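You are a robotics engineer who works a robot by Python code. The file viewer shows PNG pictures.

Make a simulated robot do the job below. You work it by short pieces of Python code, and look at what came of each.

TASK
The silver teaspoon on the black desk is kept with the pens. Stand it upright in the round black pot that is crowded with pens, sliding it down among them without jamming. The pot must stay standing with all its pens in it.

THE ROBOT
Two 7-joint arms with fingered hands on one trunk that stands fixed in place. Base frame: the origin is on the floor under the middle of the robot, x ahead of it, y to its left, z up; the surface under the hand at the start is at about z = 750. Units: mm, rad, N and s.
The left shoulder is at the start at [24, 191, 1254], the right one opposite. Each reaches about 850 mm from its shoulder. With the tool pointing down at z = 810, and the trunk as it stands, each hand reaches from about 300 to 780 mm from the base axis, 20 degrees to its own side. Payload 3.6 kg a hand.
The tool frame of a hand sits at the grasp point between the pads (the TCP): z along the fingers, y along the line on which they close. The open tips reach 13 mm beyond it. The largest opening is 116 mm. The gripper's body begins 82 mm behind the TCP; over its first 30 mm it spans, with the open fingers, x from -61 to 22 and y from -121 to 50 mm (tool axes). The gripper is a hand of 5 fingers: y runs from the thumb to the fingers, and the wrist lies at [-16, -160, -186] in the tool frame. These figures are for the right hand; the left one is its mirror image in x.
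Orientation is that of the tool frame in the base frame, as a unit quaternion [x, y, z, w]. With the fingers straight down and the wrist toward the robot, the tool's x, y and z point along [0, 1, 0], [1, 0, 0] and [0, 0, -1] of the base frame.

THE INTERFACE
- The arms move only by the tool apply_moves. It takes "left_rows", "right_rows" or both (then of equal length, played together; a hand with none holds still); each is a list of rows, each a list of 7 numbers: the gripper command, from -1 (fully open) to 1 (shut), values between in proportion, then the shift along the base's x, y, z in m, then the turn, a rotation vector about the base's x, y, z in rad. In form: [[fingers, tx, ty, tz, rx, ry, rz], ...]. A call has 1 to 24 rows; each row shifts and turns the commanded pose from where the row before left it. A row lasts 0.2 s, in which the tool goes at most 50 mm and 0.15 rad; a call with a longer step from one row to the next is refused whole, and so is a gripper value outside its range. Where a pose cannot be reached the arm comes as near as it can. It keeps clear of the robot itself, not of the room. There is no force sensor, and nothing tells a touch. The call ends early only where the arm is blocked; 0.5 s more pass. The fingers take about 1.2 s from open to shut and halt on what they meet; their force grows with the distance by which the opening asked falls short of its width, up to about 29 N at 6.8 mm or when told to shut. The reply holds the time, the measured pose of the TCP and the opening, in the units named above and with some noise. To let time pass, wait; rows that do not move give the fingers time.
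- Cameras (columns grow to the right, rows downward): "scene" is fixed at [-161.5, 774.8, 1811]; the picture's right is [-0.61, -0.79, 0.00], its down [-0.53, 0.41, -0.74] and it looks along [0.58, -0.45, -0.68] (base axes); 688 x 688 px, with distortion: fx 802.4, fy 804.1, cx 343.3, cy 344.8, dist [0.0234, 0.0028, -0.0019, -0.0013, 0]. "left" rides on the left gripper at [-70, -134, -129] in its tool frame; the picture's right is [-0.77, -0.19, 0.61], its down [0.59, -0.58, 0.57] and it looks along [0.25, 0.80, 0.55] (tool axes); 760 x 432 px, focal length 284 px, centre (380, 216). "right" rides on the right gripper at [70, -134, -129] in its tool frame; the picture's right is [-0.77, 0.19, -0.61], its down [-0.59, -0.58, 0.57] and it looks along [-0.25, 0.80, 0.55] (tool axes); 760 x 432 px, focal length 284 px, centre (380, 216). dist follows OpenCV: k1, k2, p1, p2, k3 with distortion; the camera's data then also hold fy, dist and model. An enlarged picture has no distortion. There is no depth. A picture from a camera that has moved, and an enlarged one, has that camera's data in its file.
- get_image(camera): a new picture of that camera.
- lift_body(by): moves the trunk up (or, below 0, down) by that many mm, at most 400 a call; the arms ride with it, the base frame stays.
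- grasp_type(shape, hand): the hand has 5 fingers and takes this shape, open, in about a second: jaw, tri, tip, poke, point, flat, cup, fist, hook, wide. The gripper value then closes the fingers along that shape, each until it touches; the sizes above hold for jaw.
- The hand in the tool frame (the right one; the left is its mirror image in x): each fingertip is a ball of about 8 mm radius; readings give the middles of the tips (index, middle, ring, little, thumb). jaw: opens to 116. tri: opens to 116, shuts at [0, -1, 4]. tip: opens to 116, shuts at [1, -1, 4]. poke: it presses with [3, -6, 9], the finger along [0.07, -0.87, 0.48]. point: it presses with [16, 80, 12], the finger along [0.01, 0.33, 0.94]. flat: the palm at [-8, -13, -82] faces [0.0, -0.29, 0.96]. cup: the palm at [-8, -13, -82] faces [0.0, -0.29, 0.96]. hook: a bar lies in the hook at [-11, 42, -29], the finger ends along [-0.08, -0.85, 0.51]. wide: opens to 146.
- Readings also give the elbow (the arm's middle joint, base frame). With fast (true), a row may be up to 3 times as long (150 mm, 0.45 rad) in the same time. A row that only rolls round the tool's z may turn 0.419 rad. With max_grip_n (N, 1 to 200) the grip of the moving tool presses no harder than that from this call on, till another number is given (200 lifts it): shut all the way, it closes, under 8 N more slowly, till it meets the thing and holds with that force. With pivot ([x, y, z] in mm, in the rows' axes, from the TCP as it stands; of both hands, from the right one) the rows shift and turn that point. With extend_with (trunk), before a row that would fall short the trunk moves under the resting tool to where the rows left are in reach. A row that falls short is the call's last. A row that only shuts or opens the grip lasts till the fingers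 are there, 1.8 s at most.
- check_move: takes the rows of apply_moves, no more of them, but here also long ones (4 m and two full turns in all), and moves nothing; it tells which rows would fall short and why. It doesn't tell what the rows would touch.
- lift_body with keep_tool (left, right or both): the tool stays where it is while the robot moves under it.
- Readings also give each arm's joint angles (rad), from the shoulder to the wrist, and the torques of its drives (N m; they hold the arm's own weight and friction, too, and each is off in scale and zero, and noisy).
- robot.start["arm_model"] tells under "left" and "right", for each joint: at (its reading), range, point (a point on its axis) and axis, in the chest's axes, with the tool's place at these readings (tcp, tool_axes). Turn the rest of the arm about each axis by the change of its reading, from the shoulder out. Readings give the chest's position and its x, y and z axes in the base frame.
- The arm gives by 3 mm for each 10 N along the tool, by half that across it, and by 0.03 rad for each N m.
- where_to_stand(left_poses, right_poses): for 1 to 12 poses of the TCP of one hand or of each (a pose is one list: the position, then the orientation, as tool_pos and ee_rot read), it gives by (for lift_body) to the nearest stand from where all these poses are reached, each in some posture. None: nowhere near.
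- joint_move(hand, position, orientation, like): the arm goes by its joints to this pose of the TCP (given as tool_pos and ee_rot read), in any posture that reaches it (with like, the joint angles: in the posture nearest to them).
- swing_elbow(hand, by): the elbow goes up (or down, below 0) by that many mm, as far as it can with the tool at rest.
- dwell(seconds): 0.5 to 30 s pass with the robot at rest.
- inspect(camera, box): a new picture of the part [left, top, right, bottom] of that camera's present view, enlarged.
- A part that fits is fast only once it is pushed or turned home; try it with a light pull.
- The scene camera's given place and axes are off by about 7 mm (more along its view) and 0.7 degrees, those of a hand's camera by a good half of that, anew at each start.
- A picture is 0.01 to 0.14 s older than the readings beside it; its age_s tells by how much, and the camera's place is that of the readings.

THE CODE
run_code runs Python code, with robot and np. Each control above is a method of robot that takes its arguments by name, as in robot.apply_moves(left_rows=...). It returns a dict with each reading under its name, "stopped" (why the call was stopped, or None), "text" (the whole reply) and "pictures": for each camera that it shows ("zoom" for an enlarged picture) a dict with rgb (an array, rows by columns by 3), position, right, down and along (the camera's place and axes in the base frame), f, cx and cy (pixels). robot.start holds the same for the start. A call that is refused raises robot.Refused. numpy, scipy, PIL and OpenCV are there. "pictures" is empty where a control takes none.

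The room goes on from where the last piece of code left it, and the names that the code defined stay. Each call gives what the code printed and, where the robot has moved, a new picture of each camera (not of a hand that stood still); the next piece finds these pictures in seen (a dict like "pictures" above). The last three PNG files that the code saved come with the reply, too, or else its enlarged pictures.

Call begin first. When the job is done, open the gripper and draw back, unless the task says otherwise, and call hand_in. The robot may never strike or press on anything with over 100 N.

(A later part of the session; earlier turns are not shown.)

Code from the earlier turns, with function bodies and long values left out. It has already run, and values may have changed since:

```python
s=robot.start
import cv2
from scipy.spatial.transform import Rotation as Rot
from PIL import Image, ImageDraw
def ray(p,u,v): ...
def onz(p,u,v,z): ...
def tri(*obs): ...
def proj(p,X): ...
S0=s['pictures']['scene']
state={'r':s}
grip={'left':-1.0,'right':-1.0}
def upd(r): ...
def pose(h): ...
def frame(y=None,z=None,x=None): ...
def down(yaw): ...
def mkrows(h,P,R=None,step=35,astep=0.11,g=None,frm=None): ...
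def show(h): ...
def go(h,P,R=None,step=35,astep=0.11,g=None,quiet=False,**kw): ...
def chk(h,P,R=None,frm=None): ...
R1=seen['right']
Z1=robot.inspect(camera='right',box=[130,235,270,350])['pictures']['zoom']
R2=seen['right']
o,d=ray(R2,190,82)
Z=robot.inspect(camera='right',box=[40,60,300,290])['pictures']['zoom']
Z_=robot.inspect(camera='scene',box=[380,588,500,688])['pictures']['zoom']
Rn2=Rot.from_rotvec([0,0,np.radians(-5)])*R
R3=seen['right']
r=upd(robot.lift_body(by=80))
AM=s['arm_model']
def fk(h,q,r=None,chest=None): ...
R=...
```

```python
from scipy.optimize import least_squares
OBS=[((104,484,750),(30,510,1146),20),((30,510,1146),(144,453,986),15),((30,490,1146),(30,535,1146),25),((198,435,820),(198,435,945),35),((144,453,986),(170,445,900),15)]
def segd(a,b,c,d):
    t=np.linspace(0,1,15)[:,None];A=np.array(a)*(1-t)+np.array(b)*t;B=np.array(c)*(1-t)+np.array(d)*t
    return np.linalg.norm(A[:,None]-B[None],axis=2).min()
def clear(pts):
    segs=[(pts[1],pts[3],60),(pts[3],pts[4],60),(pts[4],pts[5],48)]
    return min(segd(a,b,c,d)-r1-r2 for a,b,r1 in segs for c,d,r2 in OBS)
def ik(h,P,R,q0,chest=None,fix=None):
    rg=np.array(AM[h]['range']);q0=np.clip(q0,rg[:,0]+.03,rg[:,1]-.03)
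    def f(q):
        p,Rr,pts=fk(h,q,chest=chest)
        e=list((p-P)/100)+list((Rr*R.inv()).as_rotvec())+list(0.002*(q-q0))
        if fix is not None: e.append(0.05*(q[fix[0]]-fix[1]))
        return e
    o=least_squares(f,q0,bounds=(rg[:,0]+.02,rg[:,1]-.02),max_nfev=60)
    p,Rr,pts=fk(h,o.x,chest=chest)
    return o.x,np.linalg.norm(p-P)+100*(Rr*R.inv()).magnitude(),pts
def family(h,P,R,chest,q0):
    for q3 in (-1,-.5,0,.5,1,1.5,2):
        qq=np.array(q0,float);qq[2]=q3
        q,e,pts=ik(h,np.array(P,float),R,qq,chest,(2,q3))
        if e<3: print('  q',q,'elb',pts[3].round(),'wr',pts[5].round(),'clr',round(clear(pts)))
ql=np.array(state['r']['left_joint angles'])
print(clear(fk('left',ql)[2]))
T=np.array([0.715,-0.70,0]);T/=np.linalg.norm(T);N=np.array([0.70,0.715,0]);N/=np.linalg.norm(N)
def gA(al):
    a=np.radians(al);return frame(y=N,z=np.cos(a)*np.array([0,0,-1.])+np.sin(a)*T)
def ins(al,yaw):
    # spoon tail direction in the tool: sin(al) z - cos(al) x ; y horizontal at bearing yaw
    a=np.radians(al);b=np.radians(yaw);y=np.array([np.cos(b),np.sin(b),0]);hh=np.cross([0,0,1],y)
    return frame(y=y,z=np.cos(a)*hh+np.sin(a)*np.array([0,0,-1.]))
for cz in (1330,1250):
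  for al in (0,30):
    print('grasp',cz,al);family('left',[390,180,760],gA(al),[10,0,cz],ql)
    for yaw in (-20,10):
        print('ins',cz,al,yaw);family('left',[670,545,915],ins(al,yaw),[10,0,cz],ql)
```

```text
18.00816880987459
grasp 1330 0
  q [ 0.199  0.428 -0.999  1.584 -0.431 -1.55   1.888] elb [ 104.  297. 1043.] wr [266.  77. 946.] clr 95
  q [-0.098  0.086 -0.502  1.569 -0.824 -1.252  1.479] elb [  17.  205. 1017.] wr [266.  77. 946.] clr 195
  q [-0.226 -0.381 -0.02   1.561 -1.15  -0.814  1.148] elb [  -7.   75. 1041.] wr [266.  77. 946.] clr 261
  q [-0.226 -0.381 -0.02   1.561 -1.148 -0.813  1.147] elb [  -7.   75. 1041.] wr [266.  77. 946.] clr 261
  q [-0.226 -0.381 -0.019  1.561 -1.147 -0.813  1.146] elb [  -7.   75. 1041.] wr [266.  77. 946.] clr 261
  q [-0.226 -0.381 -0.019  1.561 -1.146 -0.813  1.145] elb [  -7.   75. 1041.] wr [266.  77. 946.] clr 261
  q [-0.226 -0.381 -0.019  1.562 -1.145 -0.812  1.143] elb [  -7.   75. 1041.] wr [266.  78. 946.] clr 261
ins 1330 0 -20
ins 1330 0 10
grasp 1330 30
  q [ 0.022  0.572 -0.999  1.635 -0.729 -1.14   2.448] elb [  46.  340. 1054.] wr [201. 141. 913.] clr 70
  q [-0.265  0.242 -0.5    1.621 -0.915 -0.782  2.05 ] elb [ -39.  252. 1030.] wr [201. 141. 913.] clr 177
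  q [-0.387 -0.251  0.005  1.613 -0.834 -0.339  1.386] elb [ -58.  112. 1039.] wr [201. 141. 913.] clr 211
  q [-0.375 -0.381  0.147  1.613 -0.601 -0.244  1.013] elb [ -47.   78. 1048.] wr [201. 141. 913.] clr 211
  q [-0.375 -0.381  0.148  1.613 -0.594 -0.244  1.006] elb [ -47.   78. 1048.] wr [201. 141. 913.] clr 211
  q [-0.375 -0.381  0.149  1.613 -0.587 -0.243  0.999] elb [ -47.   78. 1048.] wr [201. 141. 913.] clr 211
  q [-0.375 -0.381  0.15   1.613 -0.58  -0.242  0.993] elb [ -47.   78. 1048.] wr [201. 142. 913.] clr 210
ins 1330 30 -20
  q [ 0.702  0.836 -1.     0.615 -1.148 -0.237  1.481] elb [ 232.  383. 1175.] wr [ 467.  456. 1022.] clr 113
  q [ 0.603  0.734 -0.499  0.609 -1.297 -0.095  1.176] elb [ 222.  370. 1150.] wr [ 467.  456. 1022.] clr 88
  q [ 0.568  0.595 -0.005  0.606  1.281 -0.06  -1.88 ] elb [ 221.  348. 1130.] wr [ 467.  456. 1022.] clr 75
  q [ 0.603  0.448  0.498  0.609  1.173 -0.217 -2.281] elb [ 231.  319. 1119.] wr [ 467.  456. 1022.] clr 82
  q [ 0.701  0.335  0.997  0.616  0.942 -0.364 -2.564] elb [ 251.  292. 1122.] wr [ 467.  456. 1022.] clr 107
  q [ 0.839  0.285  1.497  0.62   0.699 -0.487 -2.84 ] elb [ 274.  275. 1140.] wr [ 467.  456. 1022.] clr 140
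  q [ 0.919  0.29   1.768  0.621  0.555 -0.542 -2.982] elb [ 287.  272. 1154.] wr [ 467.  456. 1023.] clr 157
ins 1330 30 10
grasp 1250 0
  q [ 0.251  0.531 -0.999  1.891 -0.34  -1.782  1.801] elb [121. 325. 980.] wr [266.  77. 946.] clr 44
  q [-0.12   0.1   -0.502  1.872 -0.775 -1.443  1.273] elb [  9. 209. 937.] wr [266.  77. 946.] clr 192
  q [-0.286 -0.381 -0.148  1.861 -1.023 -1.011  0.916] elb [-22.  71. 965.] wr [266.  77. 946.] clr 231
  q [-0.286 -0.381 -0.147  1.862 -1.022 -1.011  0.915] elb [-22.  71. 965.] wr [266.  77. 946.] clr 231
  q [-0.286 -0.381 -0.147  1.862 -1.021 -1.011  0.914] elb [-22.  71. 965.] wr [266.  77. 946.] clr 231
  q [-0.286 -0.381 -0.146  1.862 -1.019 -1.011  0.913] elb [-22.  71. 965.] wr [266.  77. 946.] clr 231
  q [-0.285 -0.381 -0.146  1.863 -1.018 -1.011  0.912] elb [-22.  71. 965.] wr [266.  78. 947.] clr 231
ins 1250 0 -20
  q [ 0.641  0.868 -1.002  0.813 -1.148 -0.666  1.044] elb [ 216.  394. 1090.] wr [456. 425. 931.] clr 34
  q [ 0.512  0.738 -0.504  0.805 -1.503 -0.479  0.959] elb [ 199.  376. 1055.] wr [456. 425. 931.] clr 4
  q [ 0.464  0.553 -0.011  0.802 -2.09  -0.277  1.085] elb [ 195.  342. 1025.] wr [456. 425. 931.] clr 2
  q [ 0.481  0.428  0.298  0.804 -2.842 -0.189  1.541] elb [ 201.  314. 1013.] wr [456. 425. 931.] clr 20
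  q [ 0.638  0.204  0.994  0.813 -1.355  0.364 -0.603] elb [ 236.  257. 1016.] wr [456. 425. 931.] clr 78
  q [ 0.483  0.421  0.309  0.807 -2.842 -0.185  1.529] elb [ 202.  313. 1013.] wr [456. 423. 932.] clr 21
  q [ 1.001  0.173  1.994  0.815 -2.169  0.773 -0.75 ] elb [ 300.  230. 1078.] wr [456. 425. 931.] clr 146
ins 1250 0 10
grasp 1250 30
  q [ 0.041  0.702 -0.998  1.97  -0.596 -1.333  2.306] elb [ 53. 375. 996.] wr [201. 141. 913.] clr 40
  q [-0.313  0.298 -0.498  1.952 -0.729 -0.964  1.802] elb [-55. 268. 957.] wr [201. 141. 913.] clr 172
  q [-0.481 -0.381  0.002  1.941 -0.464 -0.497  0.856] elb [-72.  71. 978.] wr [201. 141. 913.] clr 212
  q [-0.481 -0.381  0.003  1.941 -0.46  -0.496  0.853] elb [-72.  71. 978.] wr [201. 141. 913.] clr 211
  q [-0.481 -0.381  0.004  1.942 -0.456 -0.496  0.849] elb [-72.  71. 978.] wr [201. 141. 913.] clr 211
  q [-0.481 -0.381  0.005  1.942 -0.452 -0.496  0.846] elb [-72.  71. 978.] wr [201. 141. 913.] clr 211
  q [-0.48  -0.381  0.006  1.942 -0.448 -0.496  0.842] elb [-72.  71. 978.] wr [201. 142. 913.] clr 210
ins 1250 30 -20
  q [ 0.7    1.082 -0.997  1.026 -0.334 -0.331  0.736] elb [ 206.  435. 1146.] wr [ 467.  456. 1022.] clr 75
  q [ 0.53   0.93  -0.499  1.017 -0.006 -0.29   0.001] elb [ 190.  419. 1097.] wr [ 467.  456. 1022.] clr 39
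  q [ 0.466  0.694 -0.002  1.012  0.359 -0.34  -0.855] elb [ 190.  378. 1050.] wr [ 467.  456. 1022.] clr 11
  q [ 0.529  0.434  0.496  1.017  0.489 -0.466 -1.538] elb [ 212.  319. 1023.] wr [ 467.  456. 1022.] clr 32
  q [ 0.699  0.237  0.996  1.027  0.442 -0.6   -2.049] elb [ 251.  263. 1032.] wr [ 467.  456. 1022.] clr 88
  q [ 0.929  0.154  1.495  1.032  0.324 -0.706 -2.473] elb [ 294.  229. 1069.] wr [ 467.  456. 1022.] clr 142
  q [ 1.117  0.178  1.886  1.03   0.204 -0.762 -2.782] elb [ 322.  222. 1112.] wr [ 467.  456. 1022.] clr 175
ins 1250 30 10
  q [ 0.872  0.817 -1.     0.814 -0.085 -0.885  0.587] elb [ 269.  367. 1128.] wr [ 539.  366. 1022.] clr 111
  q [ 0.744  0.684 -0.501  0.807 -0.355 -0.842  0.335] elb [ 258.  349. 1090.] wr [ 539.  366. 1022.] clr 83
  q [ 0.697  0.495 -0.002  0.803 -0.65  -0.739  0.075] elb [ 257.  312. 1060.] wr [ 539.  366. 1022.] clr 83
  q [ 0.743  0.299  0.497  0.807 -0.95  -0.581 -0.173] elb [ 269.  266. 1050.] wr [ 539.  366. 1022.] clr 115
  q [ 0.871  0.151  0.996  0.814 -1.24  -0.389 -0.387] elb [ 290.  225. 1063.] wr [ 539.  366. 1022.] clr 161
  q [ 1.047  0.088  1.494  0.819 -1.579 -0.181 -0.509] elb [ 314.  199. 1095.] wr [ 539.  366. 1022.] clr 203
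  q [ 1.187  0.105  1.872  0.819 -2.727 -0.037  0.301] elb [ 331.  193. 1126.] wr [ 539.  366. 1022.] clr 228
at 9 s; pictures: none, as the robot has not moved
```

```python
def clr(): 
    return round(clear(fk('left',state['r']['left_joint angles'])[2]))
def gosafe(h,P,R,n=4,minclr=25,**kw):
    p0,r0=pose(h);P=np.array(P,float);rv=(R*r0.inv()).as_rotvec()
    c0=clr()
    for i in range(1,n+1):
        r=go(h,p0+(P-p0)*i/n,Rot.from_rotvec(rv*i/n)*r0,quiet=True,**kw)
        c=clr();print(i,pose(h)[0],'elbow',state['r']['left_elbow'],'clr',c)
        if r['stopped'] or (c<minclr and c<c0-3): print('halt');break
        c0=c
    show(h)
gosafe('left',[430,330,1150],down(15),n=4)
```

```text
1 [ 396.3  428.3 1134.7] elbow [-34.4, 485.7, 1236.5] clr 18
2 [ 407.   393.9 1139.7] elbow [-9.4, 492.1, 1236.7] clr 14
halt
left t 10.7 pos [ 407.   393.9 1139.7] y [0.991 0.137 0.004] z [ 0.005 -0.004 -1.   ] w 116.1 elbow [-9.4, 492.1, 1236.7] q [-0.304, 1.216, 0.483, 2.306, 0.942, -1.201, 0.637] chest [6.7, 1.0, 1331.4]
at 11 s; pictures: scene, left
```

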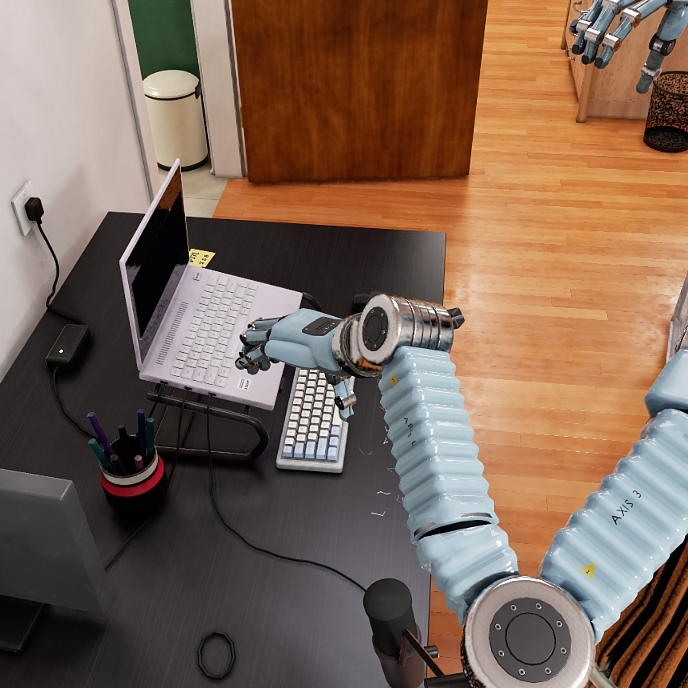

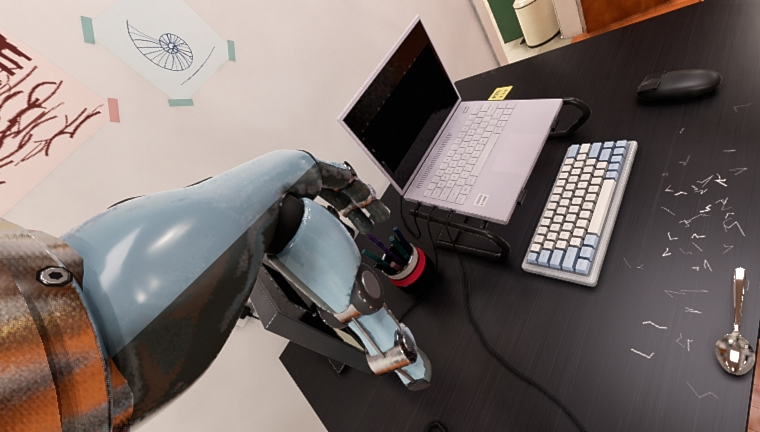

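```python
r=upd(robot.lift_body(by=140)); show('left');print(clr())
gosafe('left',[470,260,1180],down(25),n=4)
```

```text
left t 12.9 pos [ 407.7  390.7 1281.3] y [ 0.991  0.134 -0.   ] z [ 0.    -0.003 -1.   ] w 116.1 elbow [-2.3, 485.8, 1356.8] q [-0.232, 1.159, 0.457, 2.293, 0.935, -1.274, 0.586] chest [0.8, 0.3, 1469.2]
128
1 [ 424.   359.8 1257.1] elbow [28.0, 478.4, 1340.8] clr 113
2 [ 439.1  323.1 1230. ] elbow [67.2, 464.5, 1315.6] clr 92
3 [ 452.8  293.3 1205.6] elbow [99.5, 435.8, 1288.9] clr 85
4 [ 471.3  259.4 1180.7] elbow [134.1, 404.1, 1262.3] clr 95
left t 16.7 pos [ 471.3  259.4 1180.7] y [ 0.904  0.428 -0.003] z [-0.002 -0.003 -1.   ] w 116.1 elbow [134.1, 404.1, 1262.3] q [0.291, 0.796, -0.389, 2.255, 0.148, -1.688, 1.108] chest [2.4, 0.1, 1470.3]
at 17 s; pictures: scene, right, left
```

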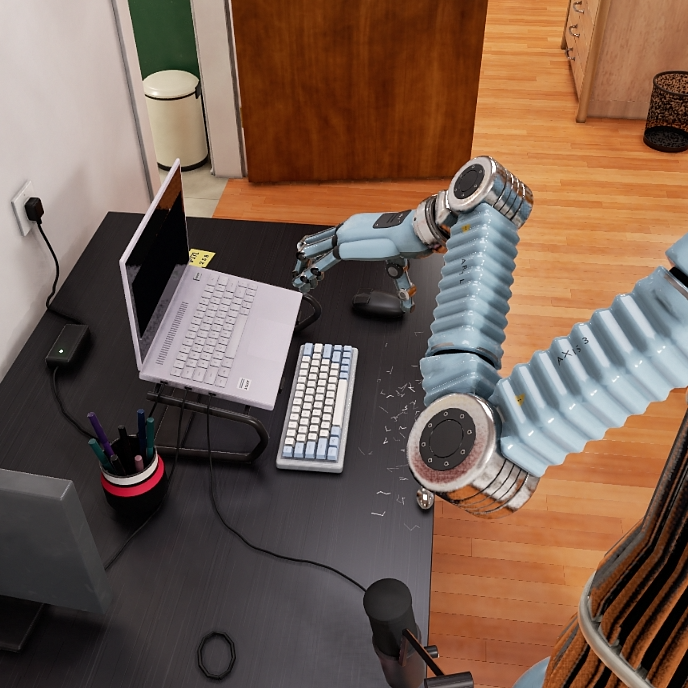

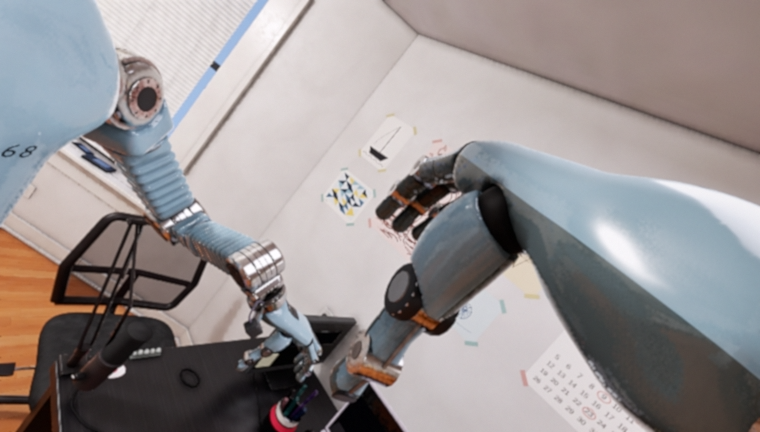

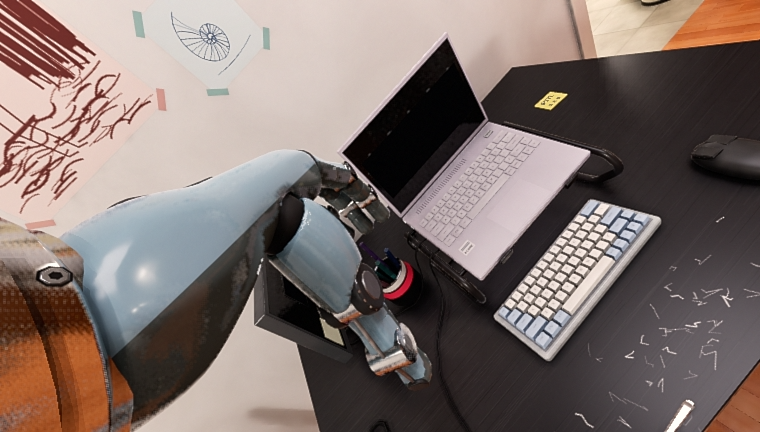

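```python
def setg(h,g,**kw):
    grip[h]=g
    r=upd(robot.apply_moves(**{h+'_rows':[[float(g),0,0,0,0,0,0]]},**kw))
    if r['stopped']: print('STOPPED',r['stopped'])
    return r
def save(p,name):
    Image.fromarray(np.asarray(p['rgb']).astype(np.uint8)).save(name)
tips={}
for sh in ('tip','tri'):
    r=upd(robot.grasp_type(shape=sh,hand='left'));grip['left']=-1
    print(sh,r['left_width'],r['left_fingertips'])
    for g in (-0.3,0.1,0.3,0.5,0.7,1.0):
        r=setg('left',g);print(g,r['left_width'],r['left_fingertips']);tips[sh,g]=r['left_fingertips']
        if g==0.5:
            save(robot.get_image(camera='left')['pictures']['left'],f'{sh}_l.png')
            if sh=='tip': save(robot.inspect(camera='scene',box=[270,170,470,370])['pictures']['zoom'],f'{sh}_s.png')
    setg('left',-1)
```

```text
tip 106.6 [[0.5, 65.7, 3.4], [8.7, -20.0, -38.7], [27.2, -24.0, -47.3], [37.9, -27.9, -52.2], [0.1, -66.6, 3.5]]
-0.3 74.7 [[0.4, 45.0, 4.7], [9.1, -19.3, -41.9], [24.9, -26.2, -50.1], [36.7, -28.8, -60.2], [-0.9, -46.2, 5.0]]
0.1 54.7 [[-0.2, 34.0, 4.9], [9.3, -19.7, -41.4], [26.7, -26.4, -50.9], [36.7, -28.8, -60.2], [0.2, -35.4, 4.8]]
0.3 40.3 [[0.2, 27.2, 5.3], [9.3, -19.7, -41.4], [26.1, -27.1, -51.0], [35.6, -29.3, -60.4], [-0.7, -29.4, 5.4]]
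0.5 26.2 [[-0.7, 19.7, 4.0], [9.9, -19.4, -42.5], [26.1, -27.1, -51.0], [36.2, -28.7, -59.8], [-1.3, -22.8, 4.3]]
0.7 15.0 [[0.4, 16.3, 4.8], [10.3, -20.6, -40.7], [26.3, -26.5, -50.5], [36.2, -28.7, -59.8], [-1.5, -17.3, 3.7]]
1.0 7.1 [[-2.2, 5.0, 5.2], [10.3, -20.6, -40.7], [26.3, -26.5, -50.5], [36.2, -28.7, -59.8], [-2.2, -12.1, 4.2]]
tri 103.5 [[-9.6, 65.3, 4.7], [9.7, 56.0, 6.0], [24.8, -27.8, -50.5], [36.2, -28.7, -59.8], [0.7, -68.6, 3.9]]
-0.3 75.0 [[-9.5, 46.0, 5.8], [8.5, 44.4, 3.5], [25.8, -26.8, -50.3], [36.2, -28.7, -59.8], [-0.2, -45.7, 5.1]]
0.1 51.7 [[-9.3, 32.8, 5.3], [9.3, 32.8, 5.0], [25.8, -26.8, -50.3], [36.2, -28.7, -59.8], [0.0, -33.4, 4.5]]
0.3 41.6 [[-9.6, 27.3, 4.8], [10.4, 28.2, 3.9], [25.8, -25.6, -50.5], [36.2, -28.7, -59.8], [-1.6, -29.7, 5.9]]
0.5 28.3 [[-9.8, 21.9, 4.4], [9.1, 21.7, 4.0], [24.6, -26.9, -50.1], [36.2, -28.7, -59.8], [0.1, -22.4, 2.8]]
0.7 14.9 [[-9.5, 16.2, 3.7], [9.0, 15.9, 3.7], [24.2, -26.5, -52.5], [37.0, -28.8, -60.4], [0.0, -17.6, 2.9]]
1.0 0.2 [[-9.1, 4.0, 5.6], [8.9, 3.8, 4.8], [24.2, -26.5, -52.5], [37.3, -29.6, -60.6], [0.3, -8.6, 2.6]]
at 37 s; pictures: scene, left, tip_l.png, tip_s.png, tri_l.png
```

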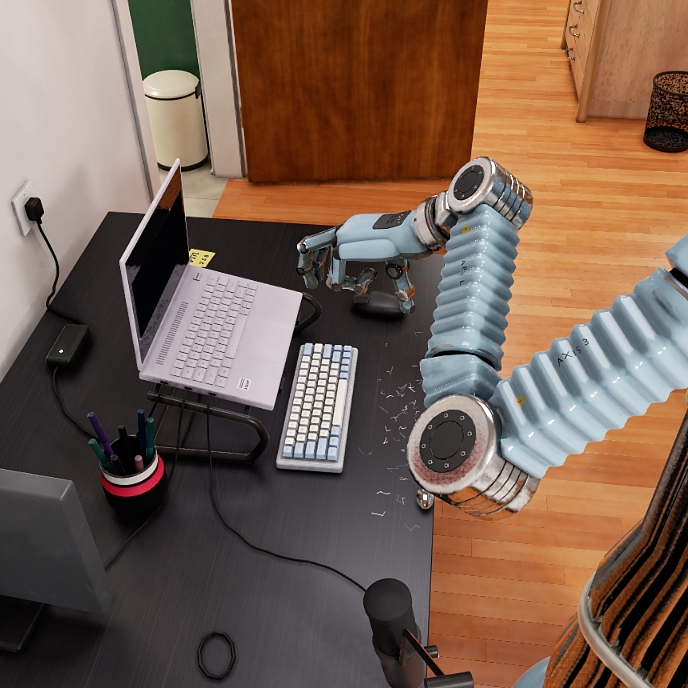

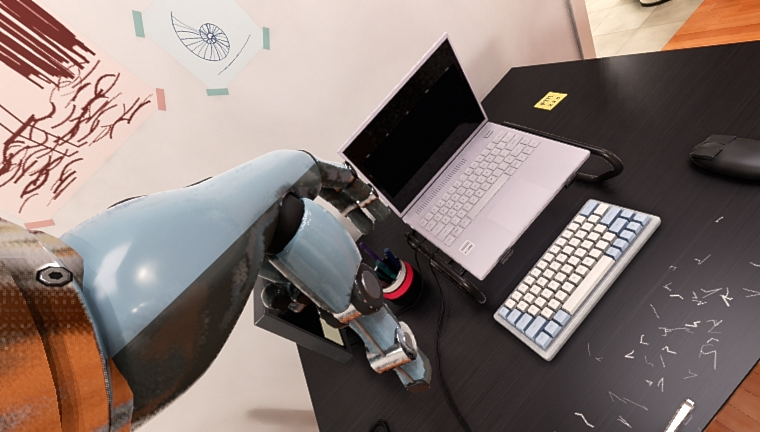

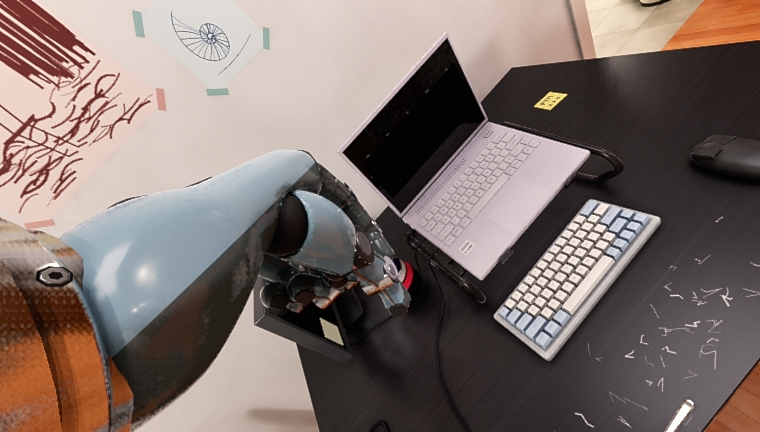

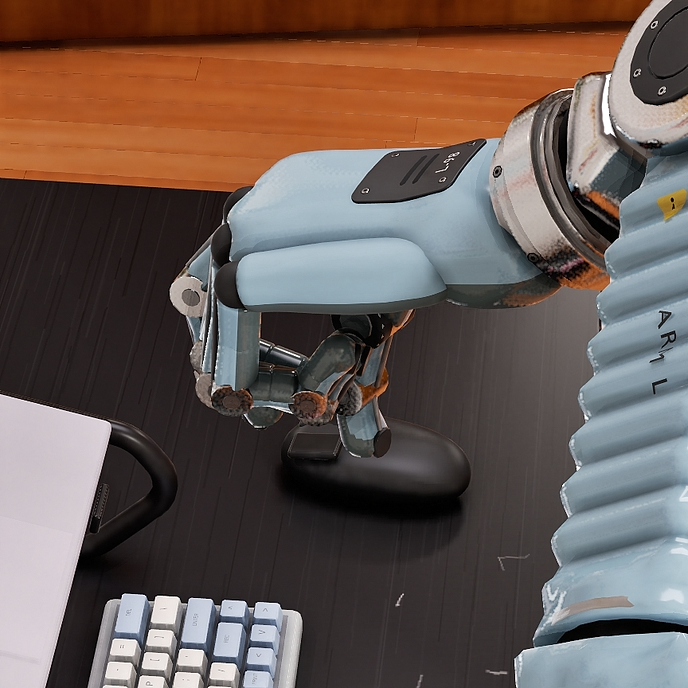

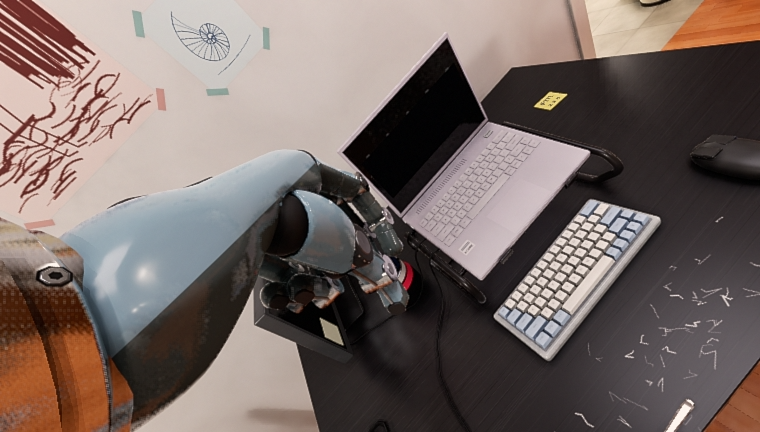

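```python
gosafe('left',[470,230,1080],down(45.6),n=3)
r=upd(robot.swing_elbow(hand='left',by=-50));show('left');print(clr())
```

```text
1 [ 467.1  250.5 1145. ] elbow [132.9, 377.0, 1242.6] clr 95
2 [ 474.1  240.8 1114.8] elbow [142.0, 350.0, 1224.9] clr 112
3 [ 469.2  228.8 1080.3] elbow [141.4, 324.2, 1210.8] clr 126
left t 41.1 pos [ 469.2  228.8 1080.3] y [0.705 0.709 0.001] z [-0.006  0.007 -1.   ] w 107.2 elbow [141.4, 324.2, 1210.8] q [0.304, 0.513, -0.609, 1.957, -0.246, -1.794, 1.388] chest [1.3, -0.6, 1471.6]
left t 42.2 pos [ 469.1  228.4 1080.6] y [ 0.702  0.713 -0.001] z [-0.002  0.001 -1.   ] w 107.2 elbow [93.6, 222.9, 1166.2] q [0.134, 0.129, -0.274, 1.95, -0.574, -1.609, 0.972] chest [1.6, -1.3, 1470.2]
191
at 42 s; pictures: scene, left
```

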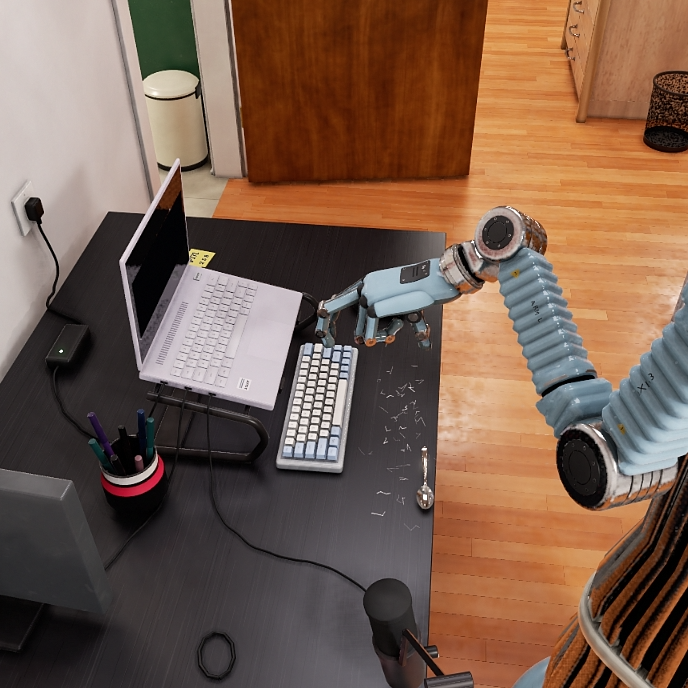

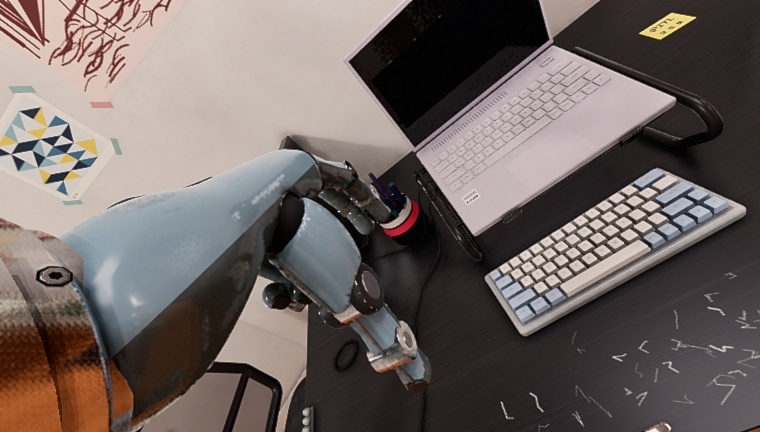

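```python
r=upd(robot.lift_body(by=-170,keep_tool='left'));print(r['stopped']);show('left');show('right');print(clr())
CAM={'right':(np.array([70,-134,-129.]),np.array([[-0.77,0.19,-0.61],[-0.59,-0.58,0.57],[-0.25,0.80,0.55]])),
     'left':(np.array([-70,-134,-129.]),np.array([[-0.77,-0.19,0.61],[0.59,-0.58,0.57],[0.25,0.80,0.55]]))}
def vcam(h,P,R):
    o,A=CAM[h];return dict(position=np.array(P)+R.apply(o),right=R.apply(A[0]),down=R.apply(A[1]),along=R.apply(A[2]),f=284.,cx=380.,cy=216.)
def pitchpose(yaw,pit,roll=0):
    return down(yaw)*Rot.from_rotvec([-np.radians(pit),0,0])*Rot.from_rotvec([0,np.radians(roll),0])
for yaw,pit,P in ((60,35,[560,-40,830]),(70,35,[530,-20,830]),(60,50,[560,-40,840]),(70,50,[540,-10,840])):
    R=pitchpose(yaw,pit);c=vcam('right',P,R)
    print(yaw,pit,c['position'],proj(c,[390,180,755]),proj(c,[475,96,755]),'wrist',np.array(P)+R.apply([-16,-160,-186]))
    family('right',P,R,state['r']['chest position'],[0.5,0.6,0,1.7,-1,0,-1])
```

```text
None
left t 47.4 pos [ 467.8  231.3 1081.2] y [ 0.702  0.713 -0.003] z [-0.003 -0.001 -1.   ] w 107.2 elbow [190.0, 171.7, 1029.9] q [0.468, -0.017, -0.075, 2.243, -0.723, -2.011, 0.475] chest [10.5, -0.0, 1301.3]
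right t 47.4 pos [ 380.7  -79.9 1379.7] y [-0.005  0.867  0.499] z [ 0.003  0.499 -0.867] w 115.9 elbow [140.3, -444.9, 1478.1] q [2.325, 1.597, -2.138, 1.909, -2.864, -0.991, -1.553] chest [10.5, -0.0, 1301.3]
182
60 35 [ 407.499 -164.139  858.811] [ 58.999 130.349] [174.181 218.897] wrist [ 454.982 -253.897  890.59 ]
  q [ 0.649  0.464 -0.999  0.65  -0.075  0.883  0.808] elb [ 236. -288. 1077.] wr [ 455. -254.  891.] clr 615
  q [ 0.549  0.349 -0.501  0.643 -0.679  0.947  1.006] elb [ 217. -268. 1056.] wr [ 455. -254.  891.] clr 611
  q [ 0.512  0.196 -0.002  0.64  -1.235  1.086  1.121] elb [ 209. -237. 1043.] wr [ 455. -254.  891.] clr 584
  q [ 0.548  0.046  0.498  0.643 -1.731  1.253  1.137] elb [ 213. -203. 1042.] wr [ 455. -254.  891.] clr 551
  q [ 0.649 -0.065  0.998  0.649 -2.18   1.405  1.075] elb [ 228. -175. 1052.] wr [ 455. -254.  891.] clr 525
  q [ 0.725  0.507 -1.297  0.667 -2.842 -0.883 -2.477] elb [ 249. -294. 1092.] wr [ 453. -253.  890.] clr 615
  q [ 0.935 -0.085  2.001  0.649  0.101 -1.561 -2.334] elb [ 273. -157. 1094.] wr [ 455. -254.  891.] clr 521
70 35 [ 401.373 -168.734  858.811] [151.431 173.906] [234.751 248.599] wrist [ 463.72  -248.884  890.59 ]
  q [ 0.683  0.419 -1.     0.558 -0.218  1.049  0.868] elb [ 245. -273. 1079.] wr [ 464. -249.  891.] clr 615
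  q [ 0.597  0.32  -0.501  0.552 -0.775  1.119  1.013] elb [ 231. -257. 1062.] wr [ 464. -249.  891.] clr 604
  q [ 0.566  0.19  -0.002  0.549 -1.302  1.244  1.092] elb [ 224. -232. 1052.] wr [ 464. -249.  891.] clr 581
  q [ 0.597  0.062  0.498  0.552 -1.795  1.388  1.095] elb [ 227. -205. 1051.] wr [ 464. -249.  891.] clr 555
  q [ 0.683 -0.034  0.998  0.558 -2.259  1.514  1.034] elb [ 238. -182. 1060.] wr [ 464. -249.  891.] clr 534
  q [ 0.787  0.468 -1.45   0.578 -2.842 -1.042 -2.437] elb [ 262. -278. 1097.] wr [ 462. -249.  890.] clr 615
60 50 [ 406.902 -165.174  820.27 ] [ -1.595 162.747] [134.903 253.125] wrist [ 451.191 -260.462  836.991]
70 50 [ 410.964 -159.858  820.27 ] [ 88.515 207.329] [192.066 284.584] wrist [ 471.127 -246.007  836.991]
at 47 s; pictures: scene, right
```

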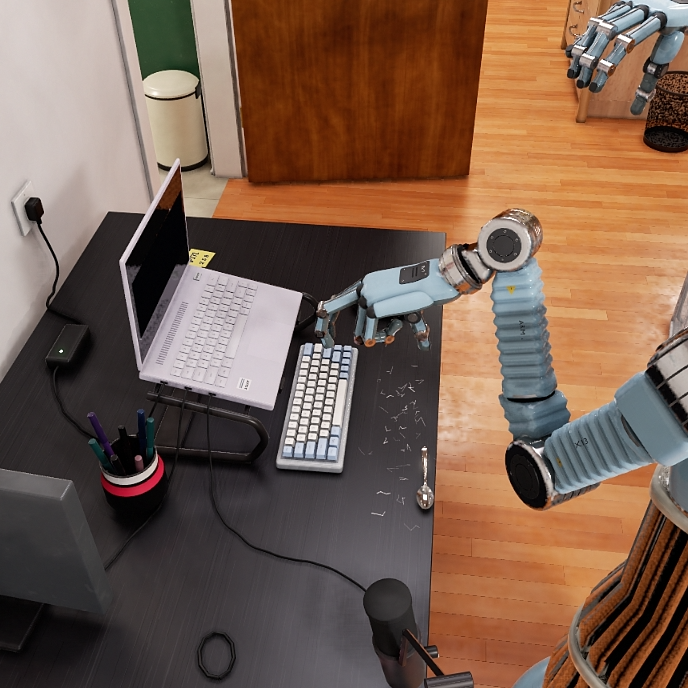

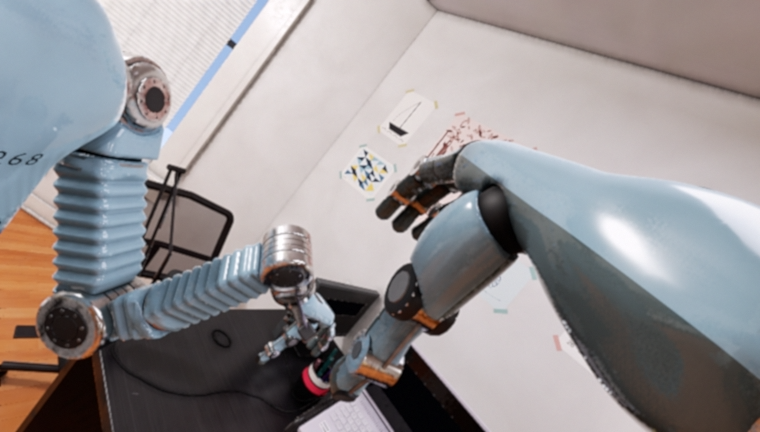

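```python
Rr=pitchpose(70,35)
q,e,pts=ik('right',np.array([430,-90,1000.]),Rr,np.array([0.3,0.5,-0.3,1.5,-1.0,0.9,1.1]));print(q,e,pts[3])
try:
    r=upd(robot.joint_move(hand='right',position=[430,-90,1000],orientation=list(Rr.as_quat()),like=list(map(float,q))));print(r['stopped']);show('right');show('left')
except robot.Refused as e: print(e)
```

```text
[ 0.14   0.829 -0.34   1.76  -0.908  0.816  1.658] 0.000667604846925167 [  91.628 -414.35  1086.771]
None
right t 53.6 pos [ 430.9  -89.1 1000.5] y [0.281 0.767 0.577] z [ 0.195  0.543 -0.817] w 115.9 elbow [92.4, -412.7, 1089.6] q [0.143, 0.834, -0.344, 1.758, -0.892, 0.813, 1.649] chest [10.4, 0.1, 1301.0]
left t 53.6 pos [ 468.7  231.1 1080. ] y [ 0.702  0.713 -0.003] z [-0.003 -0.001 -1.   ] w 107.2 elbow [186.2, 172.2, 1026.1] q [0.468, -0.017, -0.075, 2.239, -0.723, -2.011, 0.476] chest [10.4, 0.1, 1301.0]
at 54 s; pictures: scene, right
```

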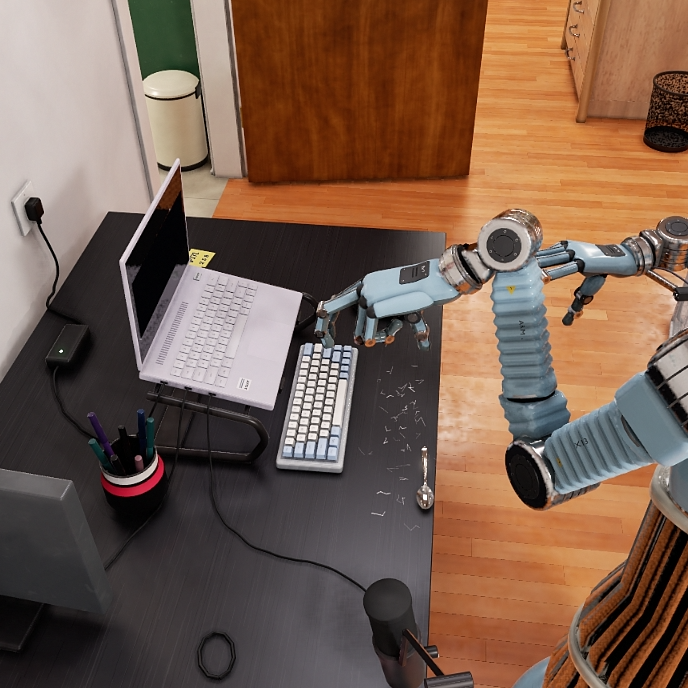

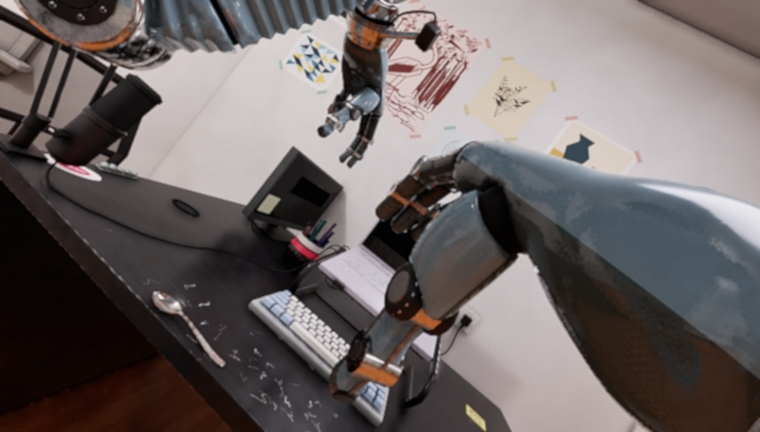

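```python
def zoomat(cam,X,half=40,pic=None):
    p=pic or robot.get_image(camera=cam)['pictures'][cam]
    u,v=proj(p,X);H,W=p['rgb'].shape[:2];hw=half*W/H
    l=int(np.clip(u-hw,0,W-2*hw));t=int(np.clip(v-half,0,H-2*half))
    return robot.inspect(camera=cam,box=[l,t,int(l+2*hw),int(t+2*half)])['pictures']['zoom']
Za=zoomat('right',[425,147,755],50)
Zpa=zoomat('right',[670,545,830],36)
r=go('right',[420,-30,770],Rr)
Zb=zoomat('right',[420,150,755],45)
```

```text
right t 57.7 pos [418.4 -26.3 767. ] y [0.276 0.771 0.574] z [ 0.201  0.538 -0.819] w 115.9 elbow [132.7, -277.7, 1014.9] q [0.26, 0.332, -0.424, 0.834, -0.883, 1.089, 0.937] chest [10.0, -0.1, 1301.2]
at 58 s; pictures: scene, right, 063_zoom.png, 065_zoom.png, 068_zoom.png
```

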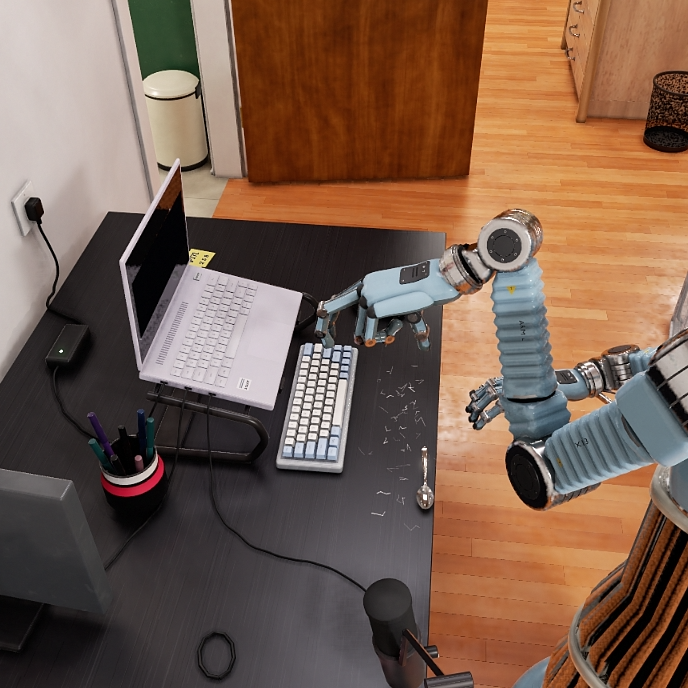

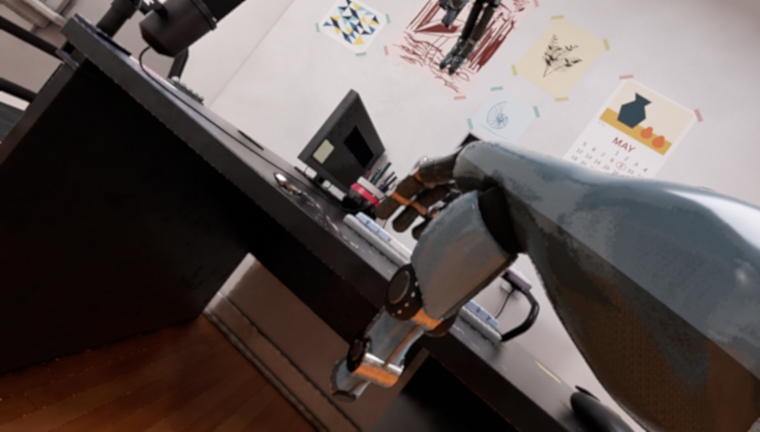

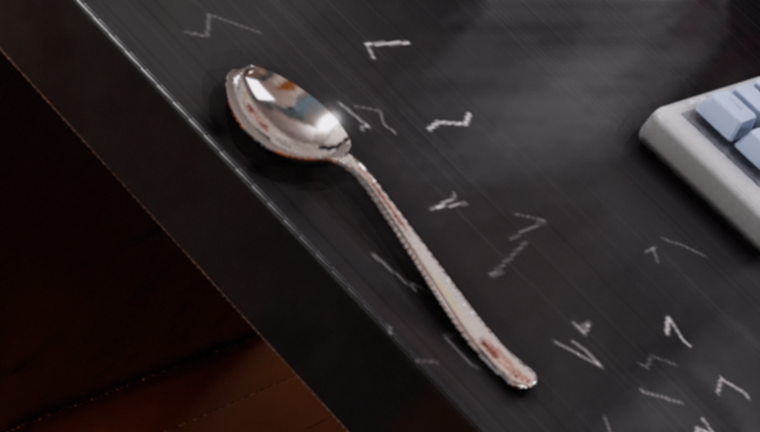

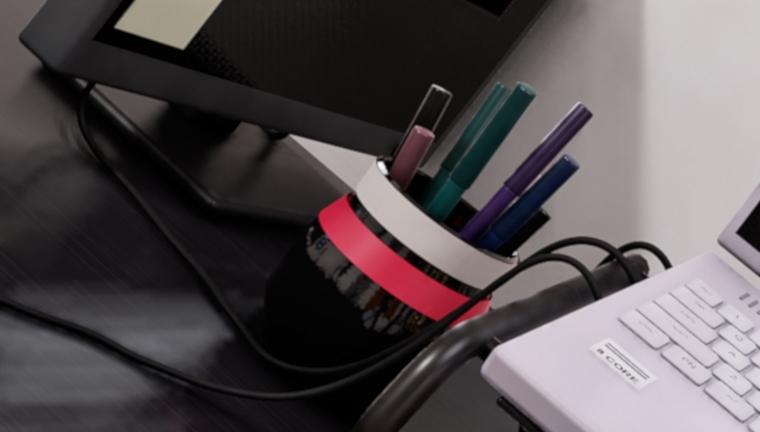

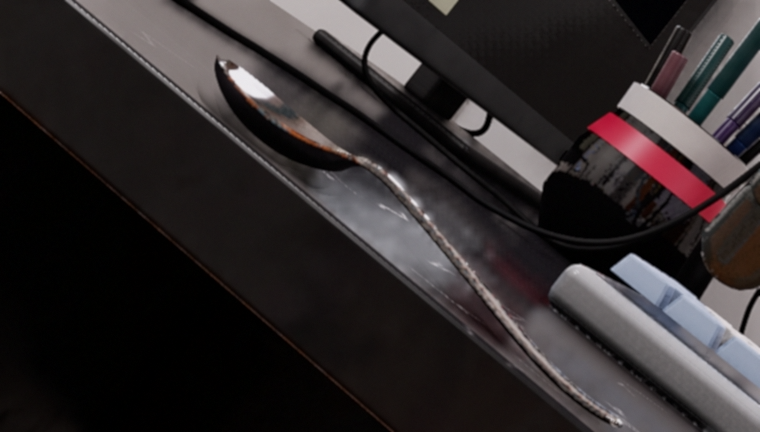

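```python
for a,b in (((443,15),(368,43)),((461,105),(429,127)),((508,90),(468,114)),((603,306),(670,317)),((507,356),(601,366)),((624,371),(721,377))):
    print('mark',tri((Z1,*a),(Za,*b)))
print('tip',tri((Z1,298,59),(Za,240,67),(Zb,218,56)))
print('neck',tri((Z1,337,155),(Za,346,158),(Zb,356,159)))
print('tail',tri((Z1,421,375),(Za,528,386),(Zb,621,421)))
def rect(p,org,ex,ey,w,h,sc):
    # view resampled on the plane org + a ex + b ey (a right, b down), sc px/mm
    a,b=np.meshgrid((np.arange(w)-w/2)/sc,(np.arange(h)-h/2)/sc)
    X=np.array(org)+a[...,None]*np.array(ex)+b[...,None]*np.array(ey)-np.array(p['position'])
    z=X@np.array(p['along']);u=p['f']*(X@np.array(p['right']))/z+p['cx'];v=(p.get('fy') or p['f'])*(X@np.array(p['down']))/z+p['cy']
    return cv2.remap(np.asarray(p['rgb']).astype(np.uint8),u.astype(np.float32),v.astype(np.float32),cv2.INTER_CUBIC)
def grid(im,sc,st=10):
    im=im.copy();h,w=im.shape[:2];ov=im.copy()
    for k in range(-30,31):
        c=(0,255,0) if k==0 else (255,255,0)
        cv2.line(ov,(int(w/2+k*st*sc),0),(int(w/2+k*st*sc),h),c,1);cv2.line(ov,(0,int(h/2+k*st*sc)),(w,int(h/2+k*st*sc)),c,1)
    return cv2.addWeighted(im,.75,ov,.25,0)
tip=tri((Z1,298,59),(Za,240,67),(Zb,218,56))[0];tail=tri((Z1,421,375),(Za,528,386),(Zb,621,421))[0]
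T=tail-tip;T[2]=0;print(np.linalg.norm(T));T/=np.linalg.norm(T);N=np.array([-T[1],T[0],0]);print(T,N)
mid=(tip+tail)/2;mid[2]=750
im1=grid(rect(Zb,mid,T,[0,0,-1],1100,300,6),6);im2=grid(rect(Z1,mid+[0,0,9],T,-N,1100,400,6),6)
Image.fromarray(np.vstack([im1,im2])).save('prof.png')
```

```text
mark (array([411.452, 247.936, 749.607]), [0.3, 0.3])
mark (array([437.699, 209.197, 749.159]), [0.3, 0.3])
mark (array([451.994, 226.707, 747.95 ]), [0.6, 0.6])
mark (array([530.379, 147.102, 746.951]), [0.8, 0.8])
mark (array([501.104, 113.53 , 748.424]), [0.9, 0.9])
mark (array([548.969, 124.132, 746.379]), [1.2, 1.2])
tip (array([373.766, 192.723, 759.86 ]), [0.7, 1.3, 0.7])
neck (array([407.566, 159.295, 762.077]), [0.5, 0.1, 0.6])
tail (array([474.75 ,  94.118, 752.468]), [0.5, 1.3, 1.5])
141.1404275885355
[ 0.715 -0.699  0.   ] [0.699 0.715 0.   ]
at 58 s; pictures: prof.png
```

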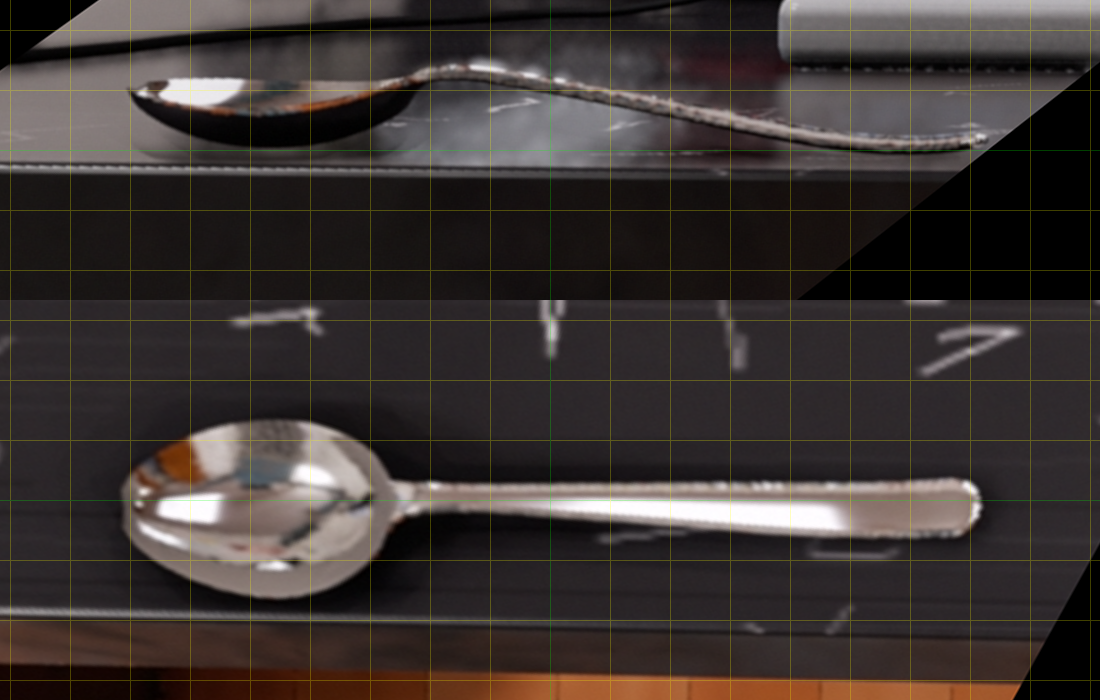

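```python
Zps=robot.inspect(camera='scene',box=[70,395,190,515])['pictures']['zoom']
Zpb=zoomat('right',[670,545,830],36)
Zpl=zoomat('left',[670,545,850],36)
```

```text
at 60 s; pictures: 070_zoom.png, 072_zoom.png, 074_zoom.png
```

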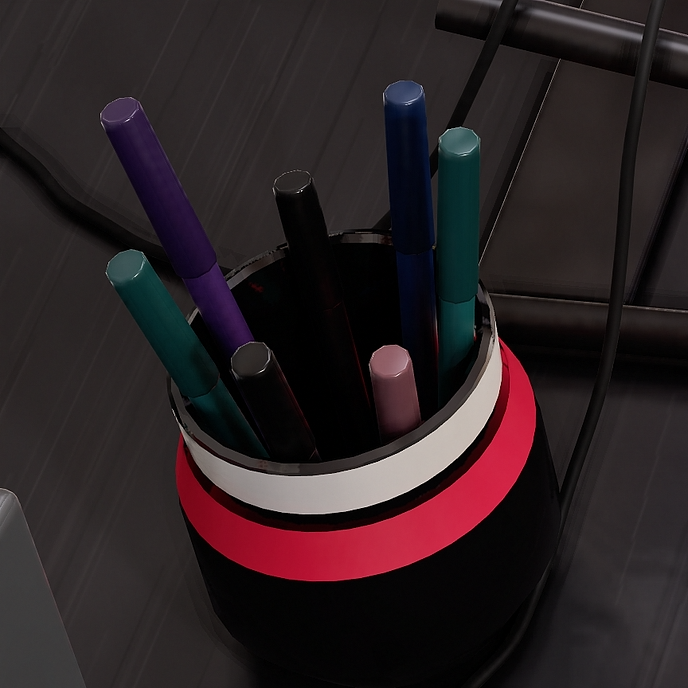

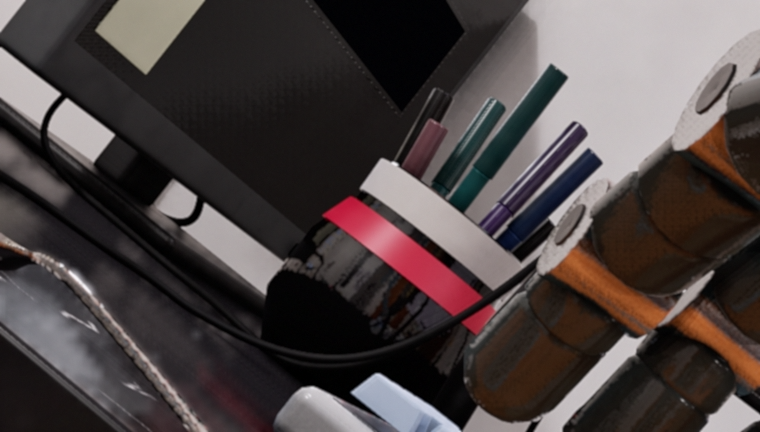

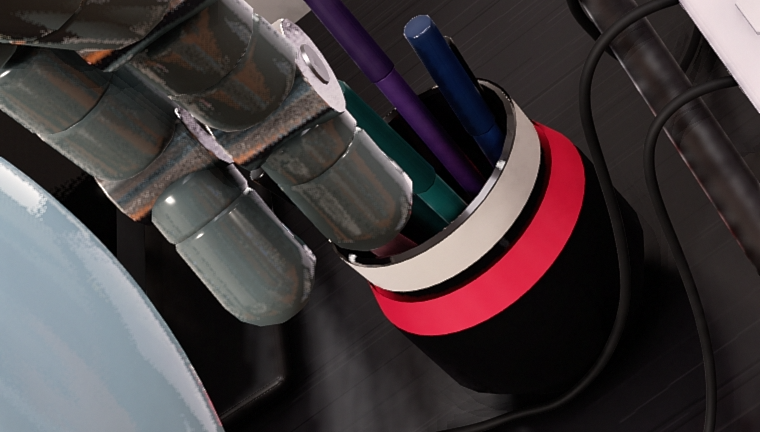

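```python
setg('left',0.3)
gosafe('left',[500,300,1000],down(25)*Rot.from_rotvec([0,-np.radians(35),0]),n=3)
print((down(25)*Rot.from_rotvec([0,-np.radians(35),0])).as_matrix()); print(ins(20,-15).as_matrix())
```

```text
1 [ 478.1  253.3 1052. ] elbow [146.2, 191.4, 1005.8] clr 162
2 [ 490.3  276.  1026.6] elbow [96.2, 255.0, 999.8] clr 105
3 [ 499.6  299.  1001.7] elbow [59.7, 287.9, 1004.0] clr 65
left t 67.6 pos [ 499.6  299.  1001.7] y [0.906 0.423 0.001] z [ 0.244 -0.52  -0.819] w 40.4 elbow [59.7, 287.9, 1004.0] q [0.031, 0.274, 0.36, 2.114, 0.511, -1.21, 0.567] chest [10.2, 0.3, 1300.9]
[[-0.346  0.906  0.242]
 [ 0.742  0.423 -0.52 ]
 [-0.574  0.    -0.819]]
[[ 0.089  0.966  0.243]
 [ 0.33  -0.259  0.908]
 [ 0.94   0.    -0.342]]
at 68 s; pictures: scene, left
```

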